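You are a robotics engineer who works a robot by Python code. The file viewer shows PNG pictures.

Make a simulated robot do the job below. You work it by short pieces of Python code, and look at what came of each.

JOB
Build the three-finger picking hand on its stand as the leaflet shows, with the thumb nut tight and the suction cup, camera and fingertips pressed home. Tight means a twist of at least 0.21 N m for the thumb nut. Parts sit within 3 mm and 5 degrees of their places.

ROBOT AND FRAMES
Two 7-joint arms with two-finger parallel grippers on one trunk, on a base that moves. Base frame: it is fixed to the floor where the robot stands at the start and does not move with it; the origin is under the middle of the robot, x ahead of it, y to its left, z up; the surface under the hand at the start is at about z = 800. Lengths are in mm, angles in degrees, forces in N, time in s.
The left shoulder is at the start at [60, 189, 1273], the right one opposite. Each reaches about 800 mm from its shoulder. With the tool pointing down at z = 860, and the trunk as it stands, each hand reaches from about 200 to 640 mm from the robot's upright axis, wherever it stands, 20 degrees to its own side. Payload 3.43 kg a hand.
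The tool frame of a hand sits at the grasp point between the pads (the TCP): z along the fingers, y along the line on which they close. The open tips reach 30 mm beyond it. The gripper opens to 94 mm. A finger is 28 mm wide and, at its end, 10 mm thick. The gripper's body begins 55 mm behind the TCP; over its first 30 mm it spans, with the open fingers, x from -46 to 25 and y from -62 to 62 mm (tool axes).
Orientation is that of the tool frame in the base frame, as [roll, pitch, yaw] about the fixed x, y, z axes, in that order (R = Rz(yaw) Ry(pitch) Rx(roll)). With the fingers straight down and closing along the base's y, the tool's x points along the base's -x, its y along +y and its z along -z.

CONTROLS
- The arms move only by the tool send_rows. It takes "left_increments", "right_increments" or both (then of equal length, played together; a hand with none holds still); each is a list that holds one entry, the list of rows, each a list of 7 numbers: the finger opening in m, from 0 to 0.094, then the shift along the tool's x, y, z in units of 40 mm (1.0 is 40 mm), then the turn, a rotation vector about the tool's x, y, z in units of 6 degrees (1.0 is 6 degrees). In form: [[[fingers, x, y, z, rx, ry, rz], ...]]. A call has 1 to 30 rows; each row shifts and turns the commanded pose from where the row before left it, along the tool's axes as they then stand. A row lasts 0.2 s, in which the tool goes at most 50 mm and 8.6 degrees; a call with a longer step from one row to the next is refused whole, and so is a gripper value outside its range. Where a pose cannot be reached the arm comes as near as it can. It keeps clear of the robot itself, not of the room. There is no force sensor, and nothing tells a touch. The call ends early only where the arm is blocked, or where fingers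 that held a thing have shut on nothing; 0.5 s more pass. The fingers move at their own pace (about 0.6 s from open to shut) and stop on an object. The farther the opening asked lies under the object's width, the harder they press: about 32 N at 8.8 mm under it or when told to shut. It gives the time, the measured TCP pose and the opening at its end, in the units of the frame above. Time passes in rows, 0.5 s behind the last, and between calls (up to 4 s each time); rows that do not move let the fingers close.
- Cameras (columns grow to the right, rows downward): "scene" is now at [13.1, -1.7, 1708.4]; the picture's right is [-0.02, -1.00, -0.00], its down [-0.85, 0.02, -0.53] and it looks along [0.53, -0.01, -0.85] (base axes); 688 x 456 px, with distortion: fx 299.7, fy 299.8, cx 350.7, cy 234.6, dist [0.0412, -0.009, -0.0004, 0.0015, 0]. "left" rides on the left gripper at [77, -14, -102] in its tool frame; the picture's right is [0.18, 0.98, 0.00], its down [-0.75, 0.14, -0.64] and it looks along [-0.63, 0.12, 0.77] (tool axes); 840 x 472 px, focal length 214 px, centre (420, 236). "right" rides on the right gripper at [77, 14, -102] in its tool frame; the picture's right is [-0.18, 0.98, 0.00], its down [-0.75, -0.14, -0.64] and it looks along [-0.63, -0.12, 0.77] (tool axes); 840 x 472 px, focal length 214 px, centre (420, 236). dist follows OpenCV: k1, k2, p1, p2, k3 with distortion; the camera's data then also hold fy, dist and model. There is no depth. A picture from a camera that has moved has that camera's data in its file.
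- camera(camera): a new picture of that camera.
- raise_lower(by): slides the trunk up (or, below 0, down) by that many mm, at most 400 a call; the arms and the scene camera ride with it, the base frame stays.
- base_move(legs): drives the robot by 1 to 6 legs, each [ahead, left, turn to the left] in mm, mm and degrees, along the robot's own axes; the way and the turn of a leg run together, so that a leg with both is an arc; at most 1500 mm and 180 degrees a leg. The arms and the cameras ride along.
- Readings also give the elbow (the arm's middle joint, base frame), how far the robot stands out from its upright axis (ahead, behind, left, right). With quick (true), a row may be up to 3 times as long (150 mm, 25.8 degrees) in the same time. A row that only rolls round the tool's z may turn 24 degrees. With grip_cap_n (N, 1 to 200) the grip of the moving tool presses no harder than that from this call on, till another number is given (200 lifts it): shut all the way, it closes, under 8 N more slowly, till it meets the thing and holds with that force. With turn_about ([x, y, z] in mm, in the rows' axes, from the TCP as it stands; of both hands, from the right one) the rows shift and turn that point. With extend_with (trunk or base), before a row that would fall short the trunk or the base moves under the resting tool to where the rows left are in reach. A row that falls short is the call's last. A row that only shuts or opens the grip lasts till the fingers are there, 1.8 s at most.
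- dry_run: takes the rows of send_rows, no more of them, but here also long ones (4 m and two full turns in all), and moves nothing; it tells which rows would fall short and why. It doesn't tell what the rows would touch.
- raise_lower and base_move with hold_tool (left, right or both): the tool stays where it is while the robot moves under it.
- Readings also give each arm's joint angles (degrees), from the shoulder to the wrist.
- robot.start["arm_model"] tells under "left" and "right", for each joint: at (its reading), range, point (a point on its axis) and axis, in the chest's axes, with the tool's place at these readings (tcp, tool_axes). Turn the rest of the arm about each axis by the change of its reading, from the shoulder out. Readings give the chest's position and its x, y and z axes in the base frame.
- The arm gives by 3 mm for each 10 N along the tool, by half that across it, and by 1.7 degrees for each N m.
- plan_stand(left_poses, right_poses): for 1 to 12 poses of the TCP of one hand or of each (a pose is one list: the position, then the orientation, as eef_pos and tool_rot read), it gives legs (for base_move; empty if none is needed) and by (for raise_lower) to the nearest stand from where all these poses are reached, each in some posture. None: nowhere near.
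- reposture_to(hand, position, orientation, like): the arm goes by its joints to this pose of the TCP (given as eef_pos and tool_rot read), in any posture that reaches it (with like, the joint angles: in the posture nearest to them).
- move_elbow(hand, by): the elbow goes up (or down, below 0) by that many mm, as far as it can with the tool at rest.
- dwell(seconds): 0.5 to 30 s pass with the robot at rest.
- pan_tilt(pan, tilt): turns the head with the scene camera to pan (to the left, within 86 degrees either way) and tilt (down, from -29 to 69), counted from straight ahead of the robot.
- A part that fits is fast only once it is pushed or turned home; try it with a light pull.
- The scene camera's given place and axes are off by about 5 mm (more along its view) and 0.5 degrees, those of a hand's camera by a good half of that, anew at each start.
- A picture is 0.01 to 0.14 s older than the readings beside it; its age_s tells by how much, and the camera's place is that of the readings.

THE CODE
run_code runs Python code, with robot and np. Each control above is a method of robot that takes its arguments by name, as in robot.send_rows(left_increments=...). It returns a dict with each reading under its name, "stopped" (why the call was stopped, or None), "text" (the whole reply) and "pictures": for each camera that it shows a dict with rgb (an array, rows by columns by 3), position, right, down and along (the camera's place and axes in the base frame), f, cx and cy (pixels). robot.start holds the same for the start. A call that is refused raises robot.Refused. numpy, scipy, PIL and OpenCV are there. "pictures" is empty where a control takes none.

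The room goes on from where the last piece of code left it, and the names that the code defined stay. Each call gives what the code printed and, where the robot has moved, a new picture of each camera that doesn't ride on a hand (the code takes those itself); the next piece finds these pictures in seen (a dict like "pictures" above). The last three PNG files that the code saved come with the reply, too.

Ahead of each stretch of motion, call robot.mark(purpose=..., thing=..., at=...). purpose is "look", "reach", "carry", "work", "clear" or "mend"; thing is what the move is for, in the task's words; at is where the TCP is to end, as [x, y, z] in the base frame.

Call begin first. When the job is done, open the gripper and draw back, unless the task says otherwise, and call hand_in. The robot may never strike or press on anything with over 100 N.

Request:
begin()

```text
The code runs in /workdir/runs/start0.
t: 0.0
left_eef_pos: [329.2, 122.9, 1174.7]
left_tool_rot: [179.9, 0.0, 180.0]
left_gripper_width: 94.0
left_joint angles: [-13.8, 0.0, 17.4, 124.5, 0.0, 38.0, 13.8]
left_elbow: [140.7, 171.2, 1572.6]
right_eef_pos: [434.3, -194.5, 1180.4]
right_tool_rot: [-179.9, -0.1, 180.0]
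right_gripper_width: 94.1
right_joint angles: [0.8, 17.5, 11.1, 104.7, 0.0, 46.7, -0.8]
right_elbow: [214.0, -190.4, 1544.6]
trunk travel left (down, up): [-845.0, 145.0]
robot x, y, heading: [-0.9, -0.3, -0.2]
stands out: [482.0, 230.0, 268.0, 256.0]
chest position: [1.6, -0.1, 1272.6]
chest axes: [[1.0, 0.0, -0.0012], [0.0, 1.0, 0.0002], [0.0012, -0.0002, 1.0]]
head pan, tilt: [-1.2, 57.8]
at 0 s; pictures: scene
```

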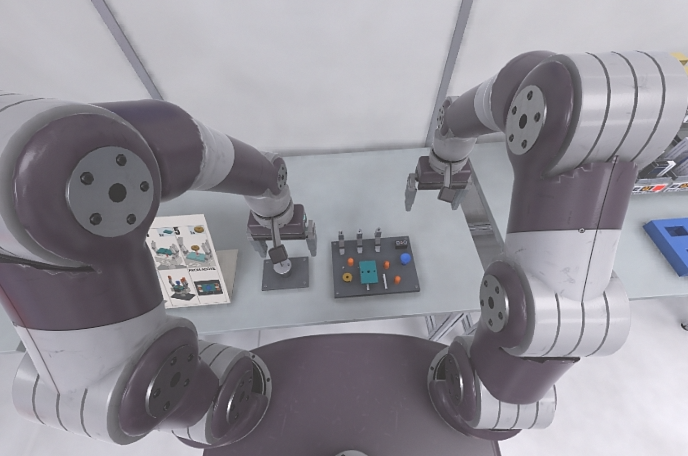

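```python
from PIL import Image
import cv2, json
print(robot.start.keys())
def save(p,name,scale=1,crop=None):
    im=Image.fromarray(np.asarray(p['rgb']).astype(np.uint8))
    if crop: im=im.crop(crop)
    if scale!=1: im=im.resize((int(im.width*scale),int(im.height*scale)),Image.BICUBIC)
    im.save(name)
P0={}
for c in ['scene','left','right']:
    r=robot.camera(camera=c)
    P0[c]=r['pictures'][c]
    print({k:v for k,v in P0[c].items() if k!='rgb'})
save(P0['left'],'l.png',2);save(P0['right'],'r.png',2);save(P0['scene'],'s.png',4,(130,190,450,320))
print(robot.start['arm_model'])
print(r['text'])
```

```text
dict_keys(['stopped', 'text', 't', 'left_eef_pos', 'left_tool_rot', 'left_gripper_width', 'left_joint angles', 'left_elbow', 'right_eef_pos', 'right_tool_rot', 'right_gripper_width', 'right_joint angles', 'right_elbow', 'trunk travel left (down, up)', 'robot x, y, heading', 'stands out', 'chest position', 'chest axes', 'head pan, tilt', 'pictures', 'arm_model'])
{'position': array([ 1.3100e+01, -1.7000e+00,  1.7084e+03]), 'right': array([-2.060e-02, -9.998e-01, -1.000e-04]), 'down': array([-0.8463,  0.0175, -0.5324]), 'along': array([ 0.5322, -0.0109, -0.8465]), 'f': 299.7, 'cx': 350.7, 'cy': 234.6, 'fy': 299.8, 'dist': array([ 0.0412, -0.009 , -0.0004,  0.0015,  0.    ]), 'model': 'radial', 'age_s': 0.038}
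{'position': array([ 250.7,  107.2, 1277.8]), 'right': array([-1.834e-01,  9.830e-01,  9.000e-04]), 'down': array([0.7544, 0.1402, 0.6413]), 'along': array([ 0.6302,  0.1183, -0.7674]), 'f': 214.0, 'cx': 420.0, 'cy': 236.0, 'age_s': 0.028}
{'position': array([ 358.9, -179.8, 1281.3]), 'right': array([ 1.843e-01,  9.829e-01, -8.000e-04]), 'down': array([ 0.7537, -0.1407,  0.642 ]), 'along': array([ 0.6309, -0.1189, -0.7667]), 'f': 214.0, 'cx': 420.0, 'cy': 236.0, 'age_s': 0.024}
{'left': {'at': [-13.77, 0.01, 17.44, 124.5, -0.01, 38.04, 13.78], 'range': [[-129.0, 129.0], [-18.0, 155.0], [-26.0, 95.0], [2.0, 147.0], [-164.0, 164.0], [-115.0, 55.0], [-172.0, 172.0]], 'point': [[58.6, 189.0, -99.6], [58.5, 189.0, 0.4], [58.4, 189.1, 159.2], [136.6, 169.9, 300.3], [215.0, 150.7, 253.6], [325.2, 123.6, 108.9], [325.3, 123.6, 38.9]], 'axis': [[-0.0012, 0.0002, 1.0], [0.2381, 0.9712, 0.0001], [0.2381, 0.9712, 0.0001], [0.2381, 0.9712, 0.0001], [-0.5995, 0.1469, 0.7868], [0.2382, 0.9712, 0.0002], [-0.0012, 0.0001, 1.0]], 'slides': [False, False, False, False, False, False, False], 'tcp': [325.5, 123.6, -96.1], 'tool_axes': [[-1.0, 0.0, -0.0012], [0.0, 1.0, -0.0001], [0.0012, -0.0001, -1.0]]}, 'right': {'at': [0.83, 17.51, 11.11, 104.73, 0.0, 46.65, -0.84], 'range': [[-129.0, 129.0], [-18.0, 155.0], [-26.0, 95.0], [2.0, 147.0], [-164.0, 164.0], [-115.0, 55.0], [-172.0, 172.0]], 'point': [[58.6, -188.6, -99.5], [58.5, -188.6, 0.5], [106.1, -189.3, 152.0], [212.4, -190.8, 274.9], [299.2, -192.1, 240.8], [433.1, -194.0, 114.7], [433.2, -194.0, 44.7]], 'axis': [[0.0012, -0.0002, -1.0], [0.0145, 0.9999, -0.0002], [0.0145, 0.9999, -0.0002], [0.0145, 0.9999, -0.0002], [0.728, -0.0107, -0.6855], [0.0145, 0.9999, -0.0002], [0.0013, -0.0002, -1.0]], 'slides': [False, False, False, False, False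, False, False], 'tcp': [433.3, -194.1, -90.3], 'tool_axes': [[-1.0, -0.0001, -0.0013], [-0.0001, 1.0, -0.0002], [0.0013, -0.0002, -1.0]]}}
taken
at 0 s; pictures: l.png, r.png, s.png
```

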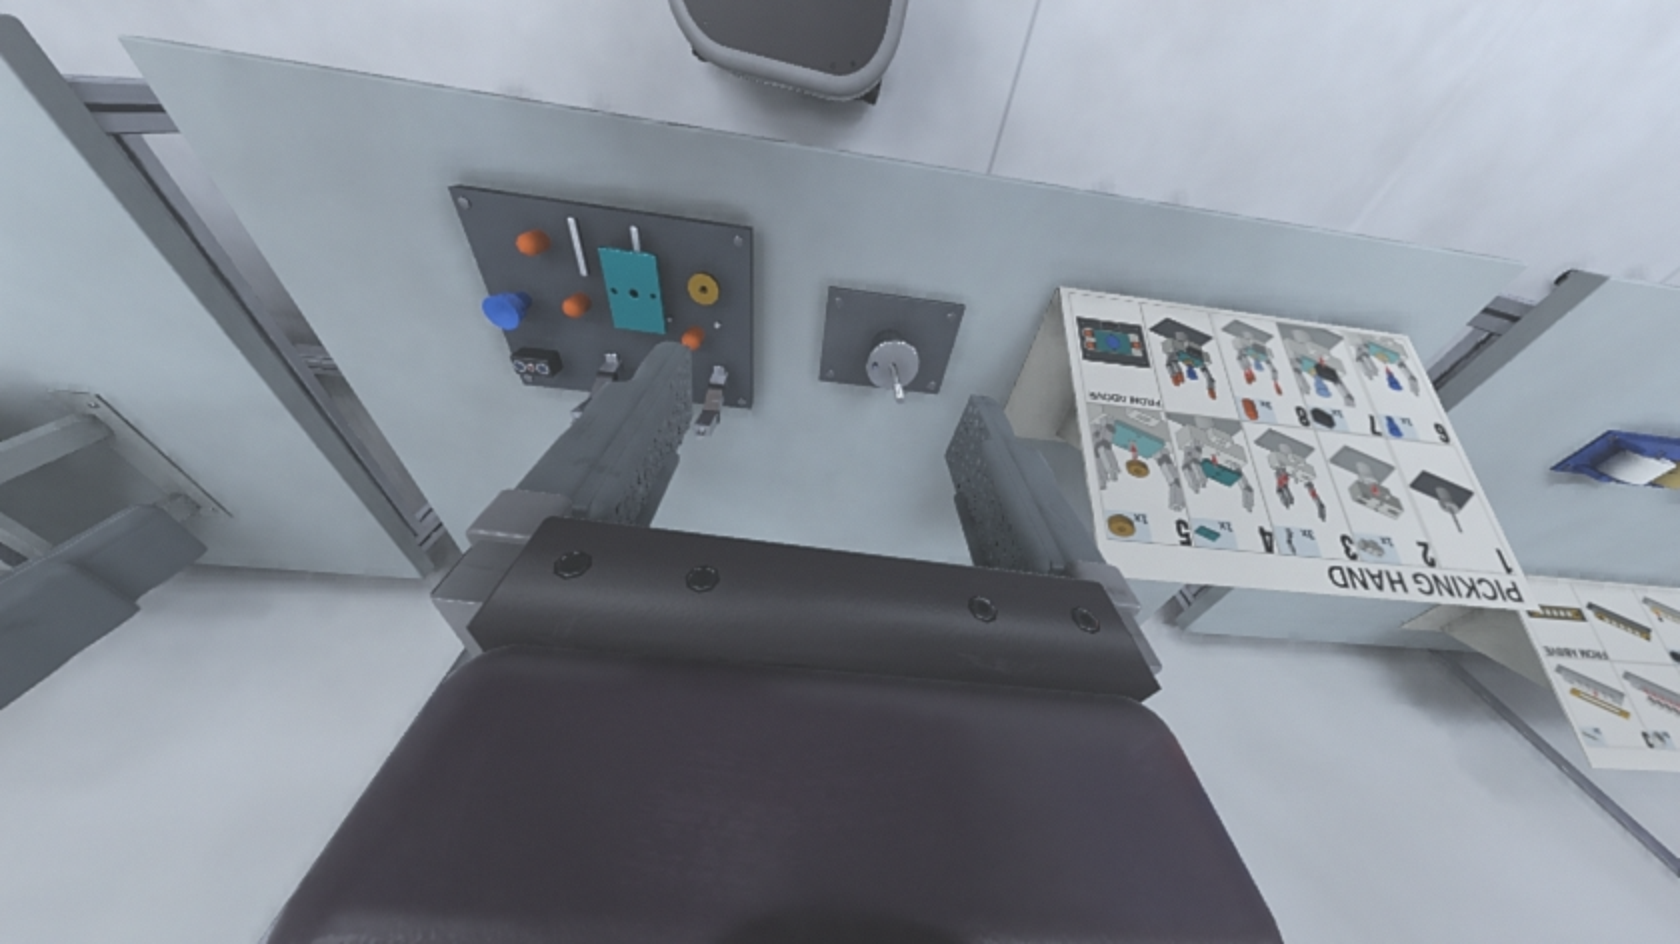

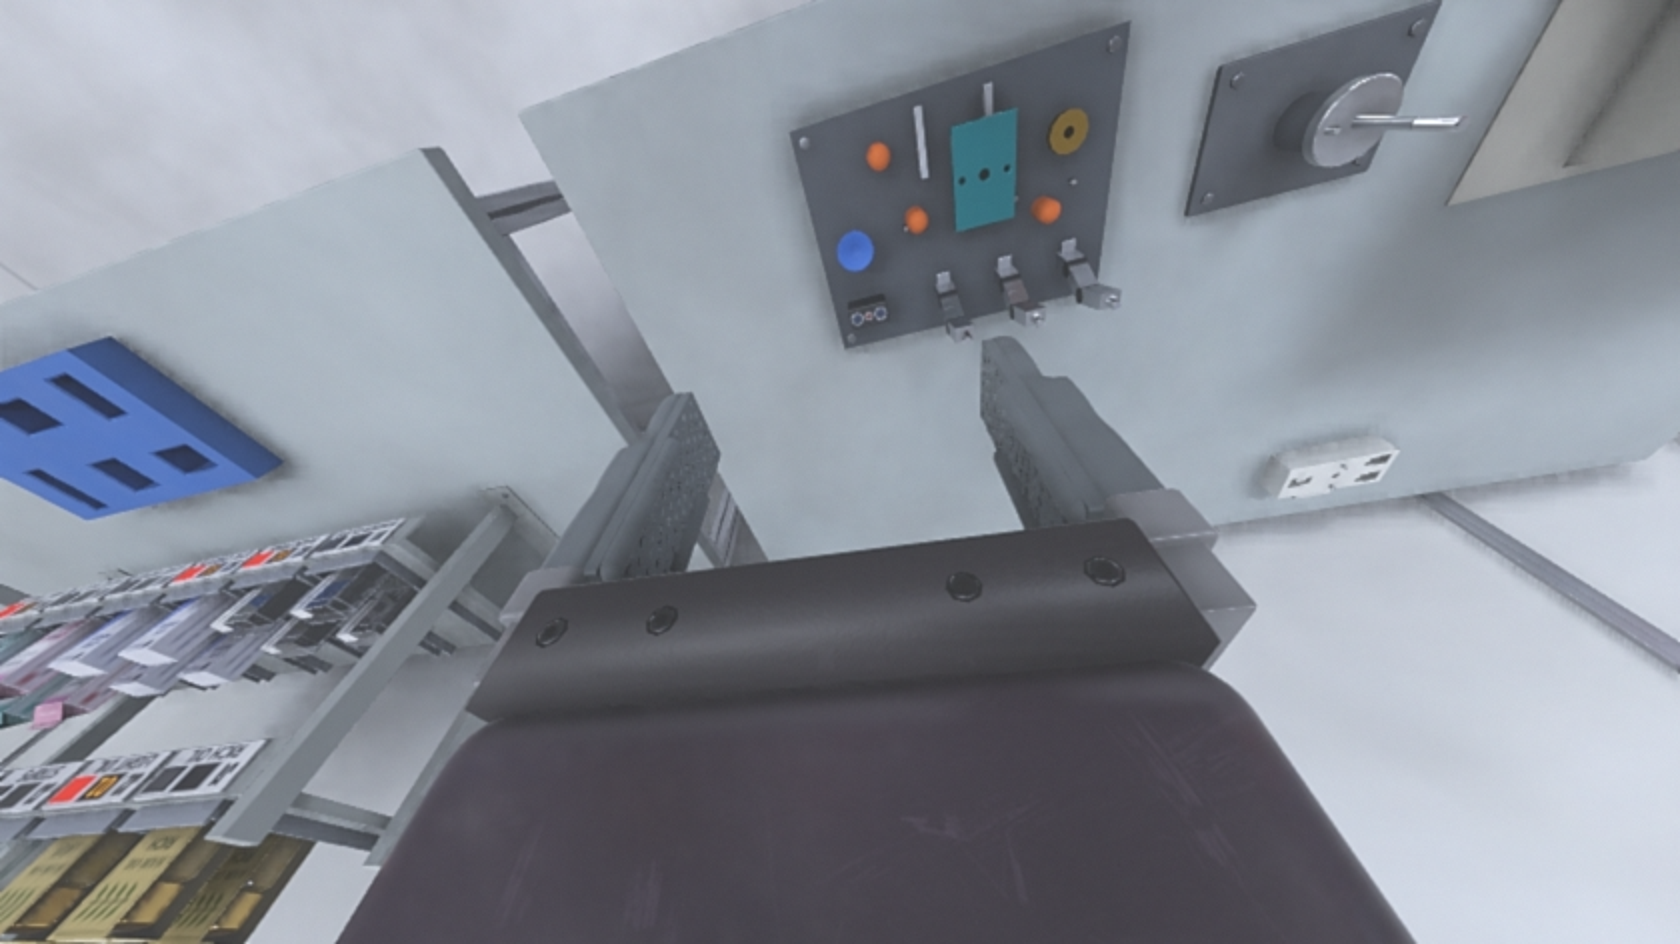

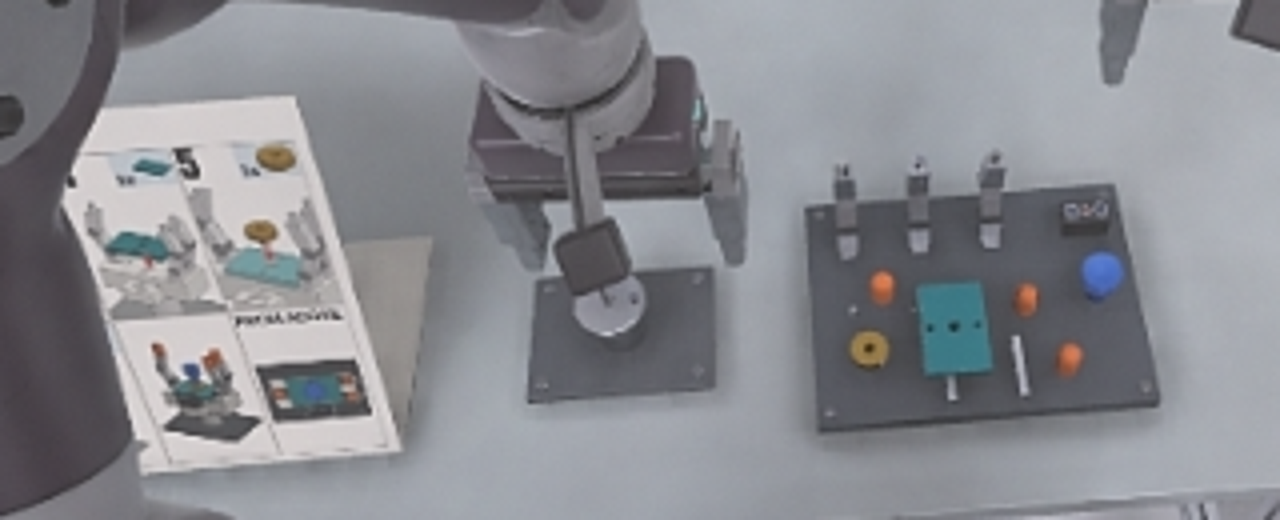

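```python
def grab(c,n=1):
    ps=[robot.camera(camera=c)['pictures'][c] for i in range(n)]
    p=dict(ps[-1]); p['rgb']=np.mean([np.asarray(q['rgb'],float) for q in ps],0)
    return p
L0=grab('left',6);R0=grab('right',6);S0=grab('scene',6)
def rect(p,quad,W,H,name):
    M=cv2.getPerspectiveTransform(np.float32(quad),np.float32([[0,0],[W,0],[W,H],[0,H]]))
    im=cv2.warpPerspective(np.asarray(p['rgb']).astype(np.float32),M,(W,H),flags=cv2.INTER_CUBIC)
    Image.fromarray(np.clip(im,0,255).astype(np.uint8)).save(name)
rect(L0,[[768,304],[553,289],[529.5,143],[704,168]],1600,1100,'a.png')
save(R0,'b.png',7,(380,0,600,180))
save(R0,'c.png',7,(580,0,760,260))
print(robot.camera(camera='left')['t'] if 't' in robot.camera(camera='left') else '')
```

```text
at 0 s; pictures: a.png, b.png, c.png
```

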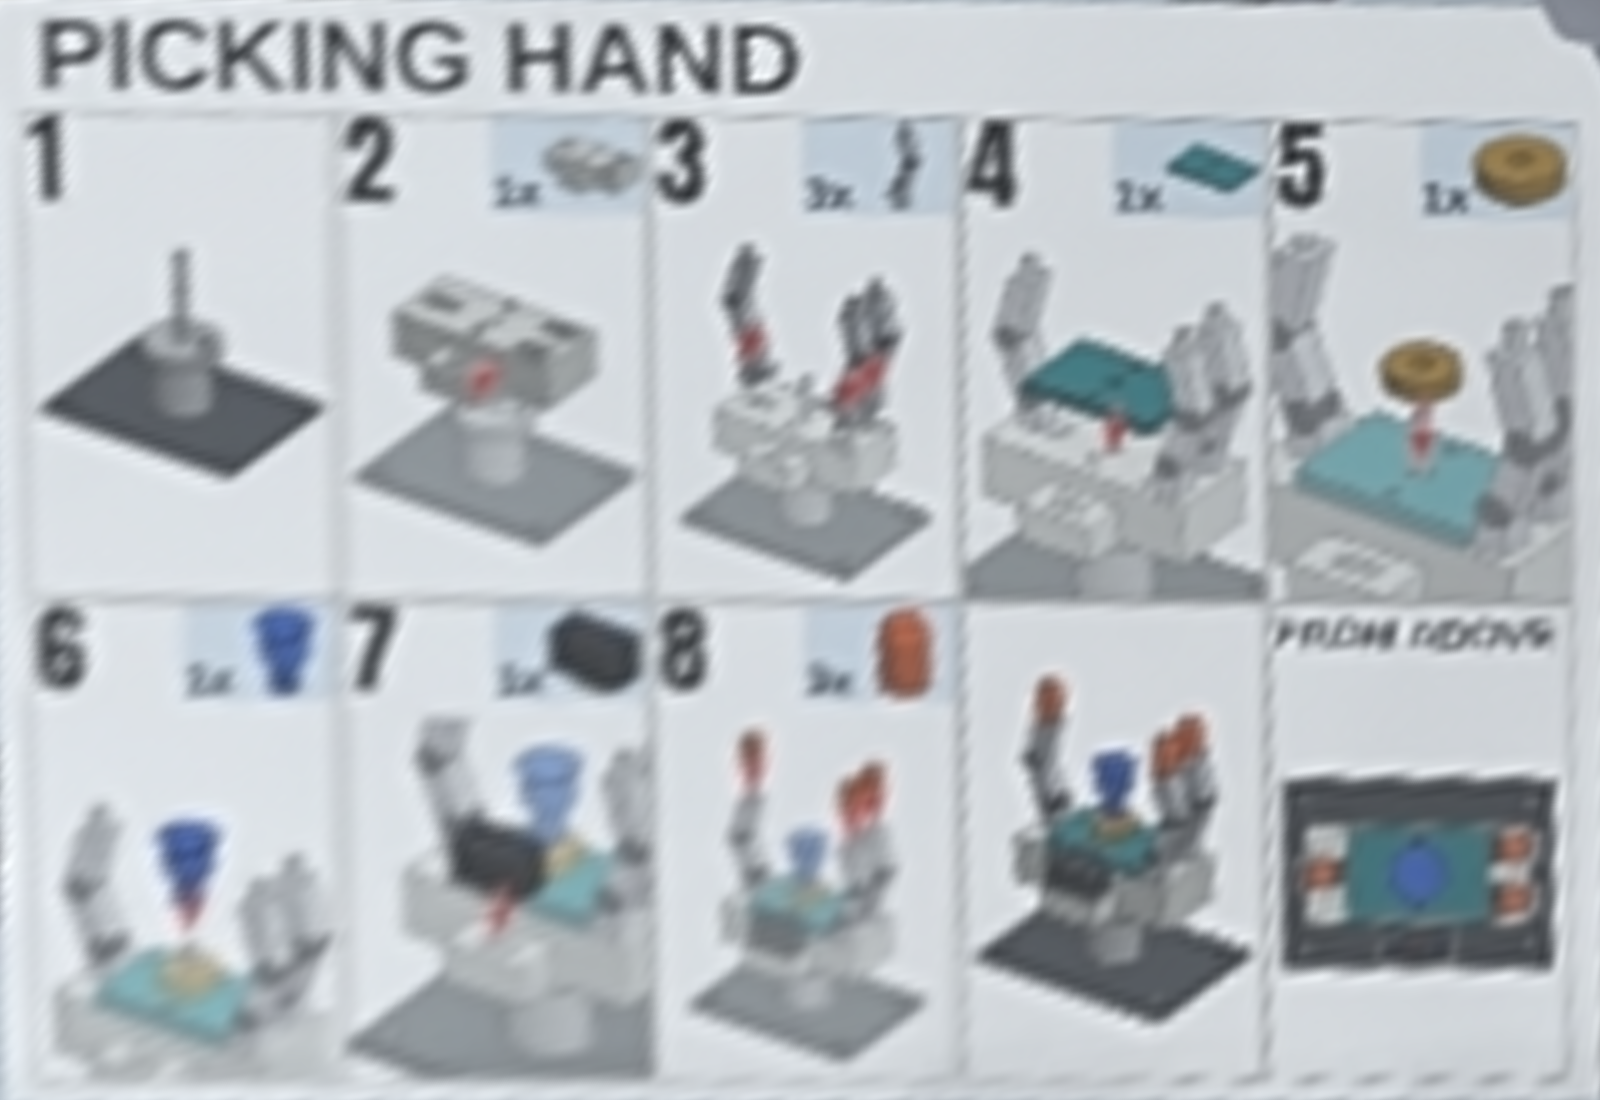

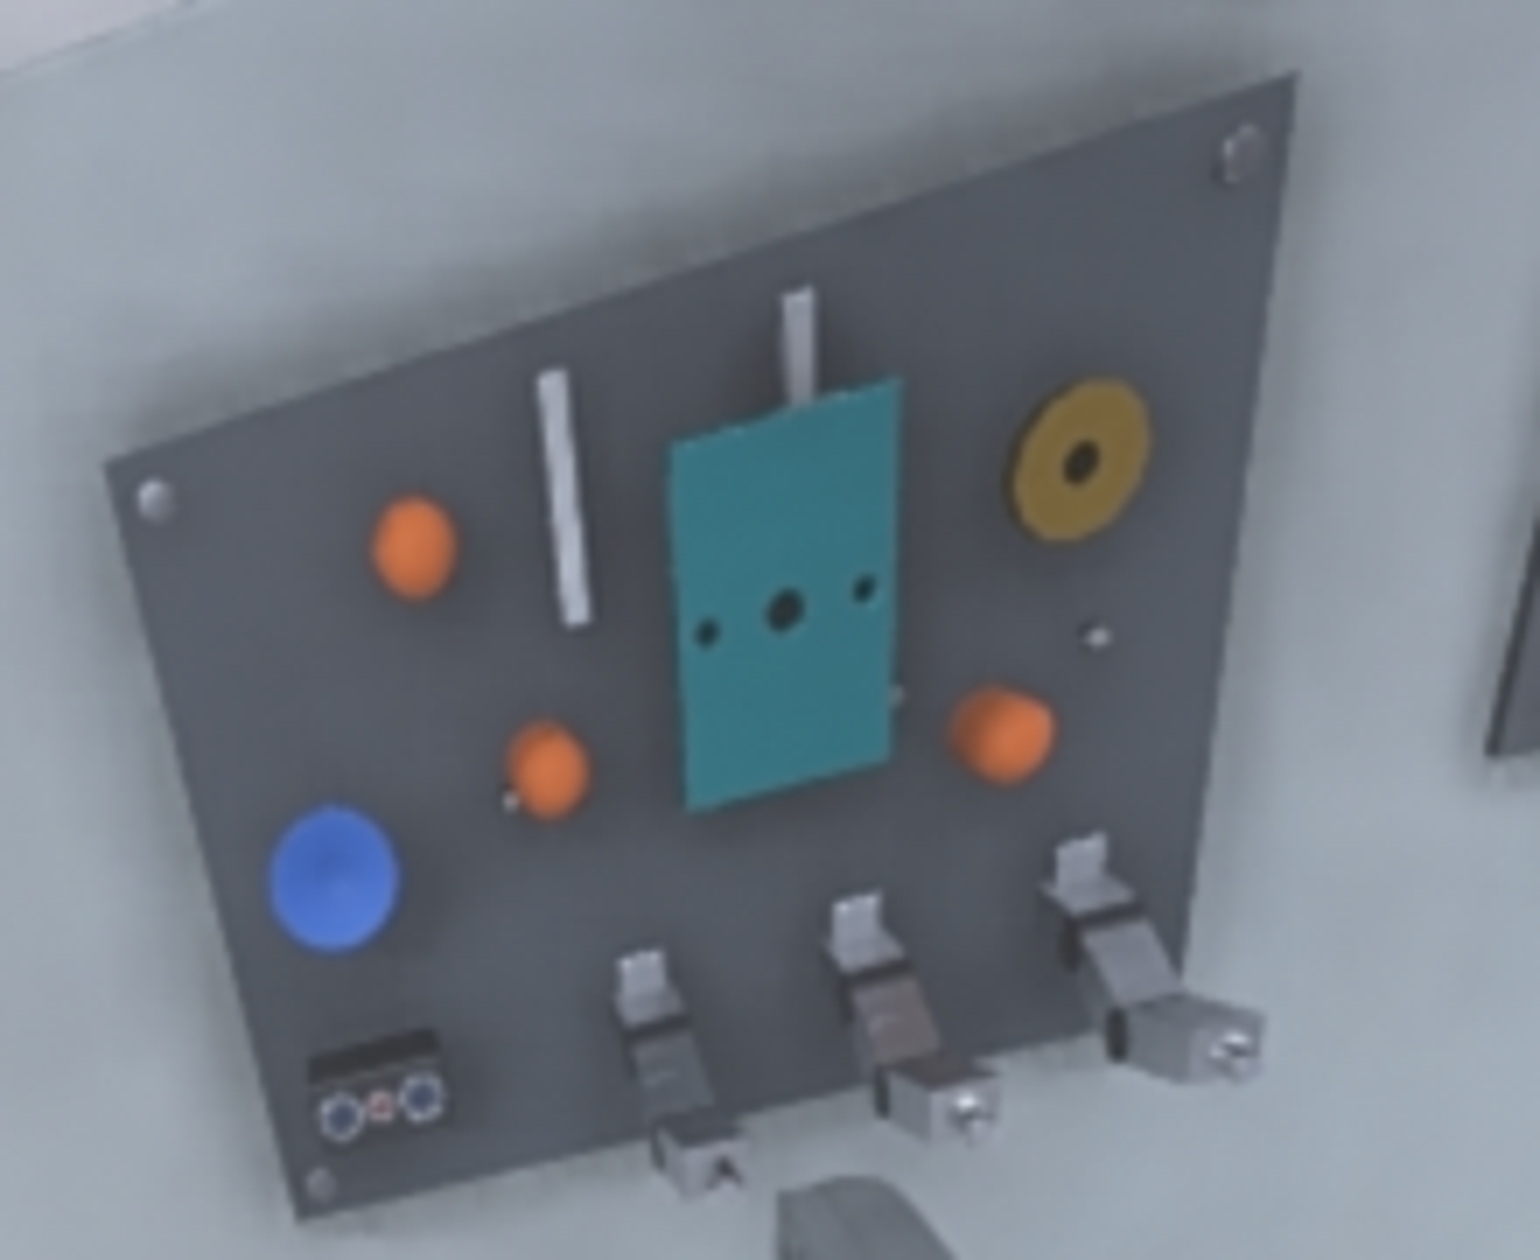

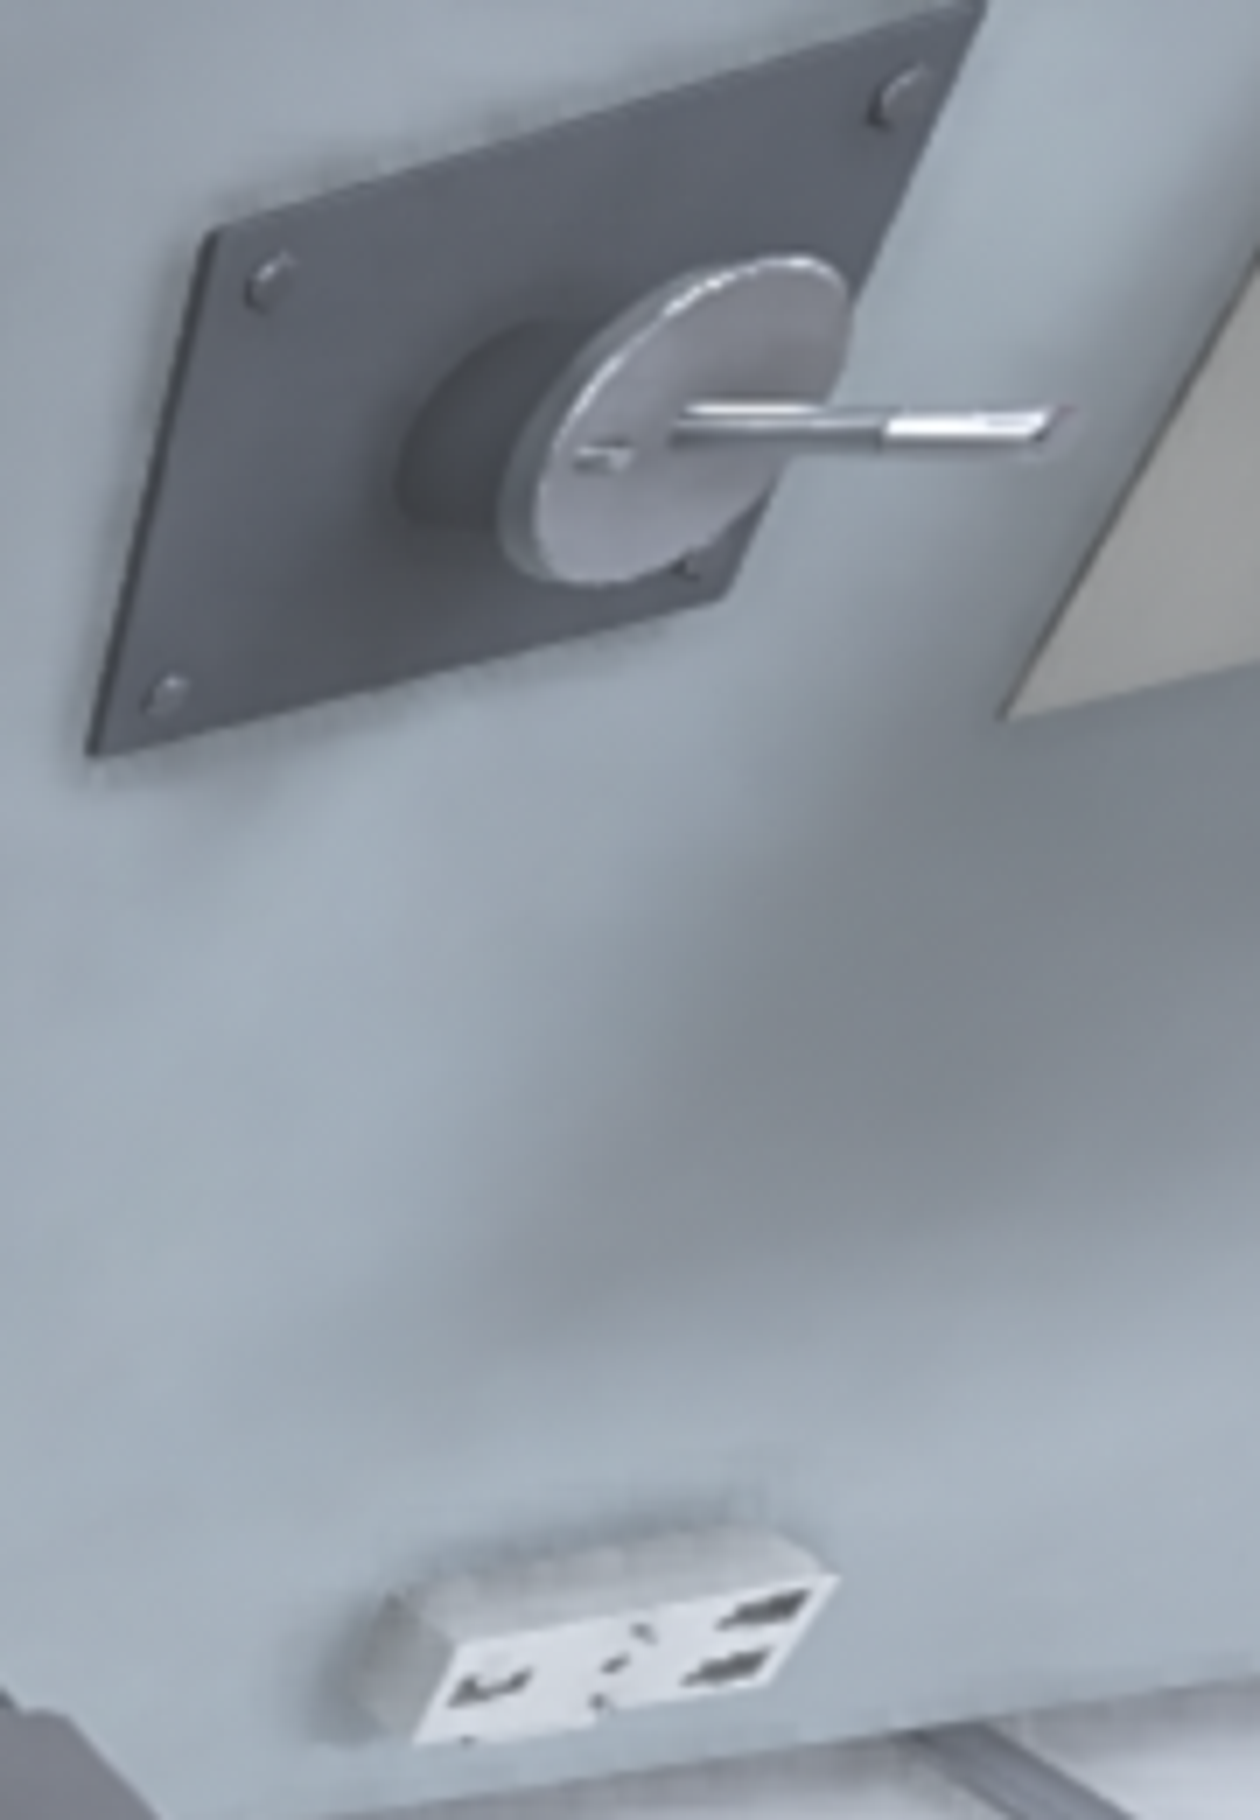

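```python
from scipy.spatial.transform import Rotation as Rot
from scipy.optimize import least_squares
np.set_printoptions(precision=2,suppress=True,linewidth=160)
def camR(p):
    M=np.array([p['right'],p['down'],p['along']],float).T
    u,s,vt=np.linalg.svd(M); return u@vt
def proj(p,X):
    X=np.atleast_2d(np.asarray(X,float)); q=(X-p['position'])@camR(p)
    x=q[:,0]/q[:,2];y=q[:,1]/q[:,2]
    if 'dist' in p:
        k1,k2,p1,p2,k3=p['dist'];r2=x*x+y*y;g=1+k1*r2+k2*r2**2+k3*r2**3
        x,y=x*g+2*p1*x*y+p2*(r2+2*x*x),y*g+p1*(r2+2*y*y)+2*p2*x*y
    return np.stack([p['cx']+p['f']*x,p['cy']+p.get('fy',p['f'])*y],1)
def ray(p,uv):
    if 'dist' in p:
        K=np.array([[p['f'],0,p['cx']],[0,p['fy'],p['cy']],[0,0,1]])
        x,y=cv2.undistortPoints(np.array([[uv]],float),K,np.array(p['dist']))[0,0]
    else: x,y=(uv[0]-p['cx'])/p['f'],(uv[1]-p['cy'])/p['f']
    d=camR(p)@np.array([x,y,1.]); return d/np.linalg.norm(d)
def onz(p,uv,z):
    d=ray(p,uv);o=np.asarray(p['position'],float);return o+d*(z-o[2])/d[2]
def tri(obs):
    A=np.zeros((3,3));b=np.zeros(3)
    for p,uv in obs:
        d=ray(p,uv);M=np.eye(3)-np.outer(d,d);A+=M;b+=M@p['position']
    X=np.linalg.solve(A,b)
    return X,[ (proj(p,X)[0]-uv).round(1) for p,uv in obs]
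h=lambda *a:np.array(a)/2
s4=lambda u,v:np.array([130+u/4,190+v/4])
pts={'trayFL':(h(753,227),h(1130,21),s4(818,430)),'trayFR':(h(450,187),h(790,132),s4(1160,403)),'trayBR':(h(522,387),h(845,348),s4(1113,184)),
'standFR':(h(829,286),h(1221,66),s4(716,387)),'standBR':(h(820,379),h(1188,215),s4(712,267)),
'post':(h(900,399),h(1460,121),None),'pin':(h(875,366),h(1338,130),None),'nut':(h(703,289),h(1069,132),s4(869,348)),'plate':(h(634,293),h(984,174),s4(954,326)),
'cup':(h(501,311),h(855,251),s4(1102,272)),'cam':(h(532,367),h(869,316),s4(1086,210)),'f1':(h(703,430),h(1114,300),s4(841,166))}
for k,(a,b,c) in pts.items():
    print(k,tri([(L0,a),(R0,b)]), tri([(L0,a),(R0,b),(S0,c)]) if c is not None else '')
print('palm',onz(R0,h(1336,475),830))
for a,c in [(h(1059,287),s4(400,449)),(h(1106,578),s4(296,97))]: print(tri([(L0,a),(S0,c)]))
```

```text
trayFL (array([346.19,  42.1 , 820.18]), [array([0.1, 0.3]), array([-0.1, -0.4])]) (array([345.62,  42.19, 818.23]), [array([ 0.3, -0.3]), array([-0.6, -0.7]), array([-0.1, -0.5])])
trayFR (array([ 362.72, -223.48,  823.96]), [array([-0., -0.]), array([0., 0.])]) (array([ 362.1 , -224.68,  820.75]), [array([ 0.4, -0.8]), array([-0.6, -0.4]), array([-0.1, -0.6])])
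trayBR (array([ 555.39, -210.71,  833.17]), [array([-0.2, -0.6]), array([0.3, 0.6])]) (array([ 555.1 , -210.69,  832.68]), [array([-0.2, -0.8]), array([0.3, 0.4]), array([ 0. , -0.3])])
standFR (array([386.17, 121.31, 815.57]), [array([-0. , -0.1]), array([0. , 0.2])]) (array([385.7 , 122.7 , 812.33]), [array([ 0.7, -0.7]), array([-0.3, -0.3]), array([ 0.3, -0.7])])
standBR (array([491.43, 128.33, 817.23]), [array([-0. , -0.2]), array([0.1, 0.2])]) (array([491.78, 130.34, 814.38]), [array([ 0.8, -0.5]), array([ 0.2, -0.1]), array([ 0.6, -0.4])])
post (array([433.66, 196.54, 939.02]), [array([-0.1, -0.5]), array([0.2, 0.7])]) 
pin (array([435.37, 177.88, 878.52]), [array([-0., -0.]), array([0., 0.])]) 
nut (array([404.31,  -0.52, 840.25]), [array([-0. , -0.1]), array([0.1, 0.2])]) (array([404.02,   0.19, 838.65]), [array([ 0.5, -0.5]), array([ 0.1, -0.2]), array([ 0.3, -0.4])])
plate (array([420.26, -67.27, 840.93]), [array([-0.1, -0.2]), array([0.1, 0.2])]) (array([420.12, -67.  , 840.31]), [array([ 0.2, -0.4]), array([0.2, 0.1]), array([ 0.2, -0.2])])
cup (array([ 452.48, -184.46,  864.82]), [array([0.2, 0.3]), array([-0.2, -0.3])]) (array([ 452.44, -184.26,  864.95]), [array([0.2, 0.3]), array([-0. , -0.3]), array([0.1, 0. ])])
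cam (array([ 517.14, -180.32,  851.07]), [array([0. , 0.1]), array([-0.1, -0.1])]) (array([ 517.24, -180.38,  851.24]), [array([-0. ,  0.2]), array([-0.1, -0. ]), array([-0. ,  0.1])])
f1 (array([513.87,  17.67, 923.44]), [array([0.1, 0.3]), array([-0.2, -0.4])]) (array([515.14,  18.66, 923.94]), [array([0.5, 1.1]), array([0.5, 0.4]), array([0.6, 0.9])])
palm [861.37 422.88 830.  ]
(array([352.79, 379.09, 772.26]), [array([0.1, 0.2]), array([0.1, 0.1])])
(array([ 490.12,  371.81, 1067.52]), [array([ 1.6, -1.4]), array([ 0.7, -1. ])])
at 0 s; pictures: none, as the robot has not moved
```

```python
def ortho(p,z,x0,x1,y0,y1,s,name=None,grid=None):
    # picture: up=+x, right=-y
    xs=np.arange(x1,x0,-1/s);ys=np.arange(y1,y0,-1/s)
    X,Y=np.meshgrid(xs,ys,indexing='ij')
    Pn=np.stack([X.ravel(),Y.ravel(),np.full(X.size,z)],1)
    uv=proj(p,Pn); uv[((Pn-p['position'])@camR(p))[:,2]<=0]=-10
    uv=uv.reshape(*X.shape,2).astype(np.float32)
    im=cv2.remap(np.asarray(p['rgb']).astype(np.float32),uv[...,0],uv[...,1],cv2.INTER_CUBIC)
    im=np.ascontiguousarray(np.clip(im,0,255).astype(np.uint8))
    if grid:
        ov=im.copy()
        for x in np.arange(np.ceil(x0/grid)*grid,x1,grid):
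            r=int(round((x1-x)*s));cv2.line(ov,(0,r),(im.shape[1],r),(255,255,0),1);cv2.putText(im,'%d'%x,(0,r-2),0,0.4,(255,0,0),1);cv2.putText(ov,'%d'%x,(0,r-2),0,0.4,(255,0,0),1)
        for y in np.arange(np.ceil(y0/grid)*grid,y1,grid):
            c=int(round((y1-y)*s));cv2.line(ov,(c,0),(c,im.shape[0]),(255,255,0),1);cv2.putText(im,'%d'%y,(c+2,12),0,0.4,(255,0,0),1);cv2.putText(ov,'%d'%y,(c+2,12),0,0.4,(255,0,0),1)
        im=cv2.addWeighted(im,0.7,ov,0.3,0)
    if name: Image.fromarray(im).save(name)
    return im
ortho(R0,805,200,1200,-500,1000,1,'a.png',100);ortho(S0,805,200,1200,-500,1000,1,'b.png',100);ortho(L0,805,100,1200,-500,1000,1,'c.png',100)
print(onz(L0,(410,48),250),onz(L0,(335,5),250),onz(L0,(453,5),250))
print(robot.plan_stand(left_poses=[[861,423,850,180,0,180]]))
print(robot.plan_stand(left_poses=[[861,423,850,180,0,180],[861,423,1000,180,0,180],[434,197,900,180,0,0]]))
```

```text
[232.19  67.97 250.  ] [ 172.36 -190.95  250.  ] [101.11 190.7  250.  ]
{'stopped': None, 'text': 'legs: [[300.0, 150.0, 0.0], [0.0, 0.0, -15.0]]\nby: -100.0', 'legs': [[300.0, 150.0, 0.0], [0.0, 0.0, -15.0]], 'by': -100.0, 'pictures': {}}
{'stopped': None, 'text': 'legs: [[225.0, 300.0, 0.0], [0.0, 0.0, -30.0]]\nby: 0.0', 'legs': [[225.0, 300.0, 0.0], [0.0, 0.0, -30.0]], 'by': 0.0, 'pictures': {}}
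at 0 s; pictures: scene, a.png, b.png, c.png
```

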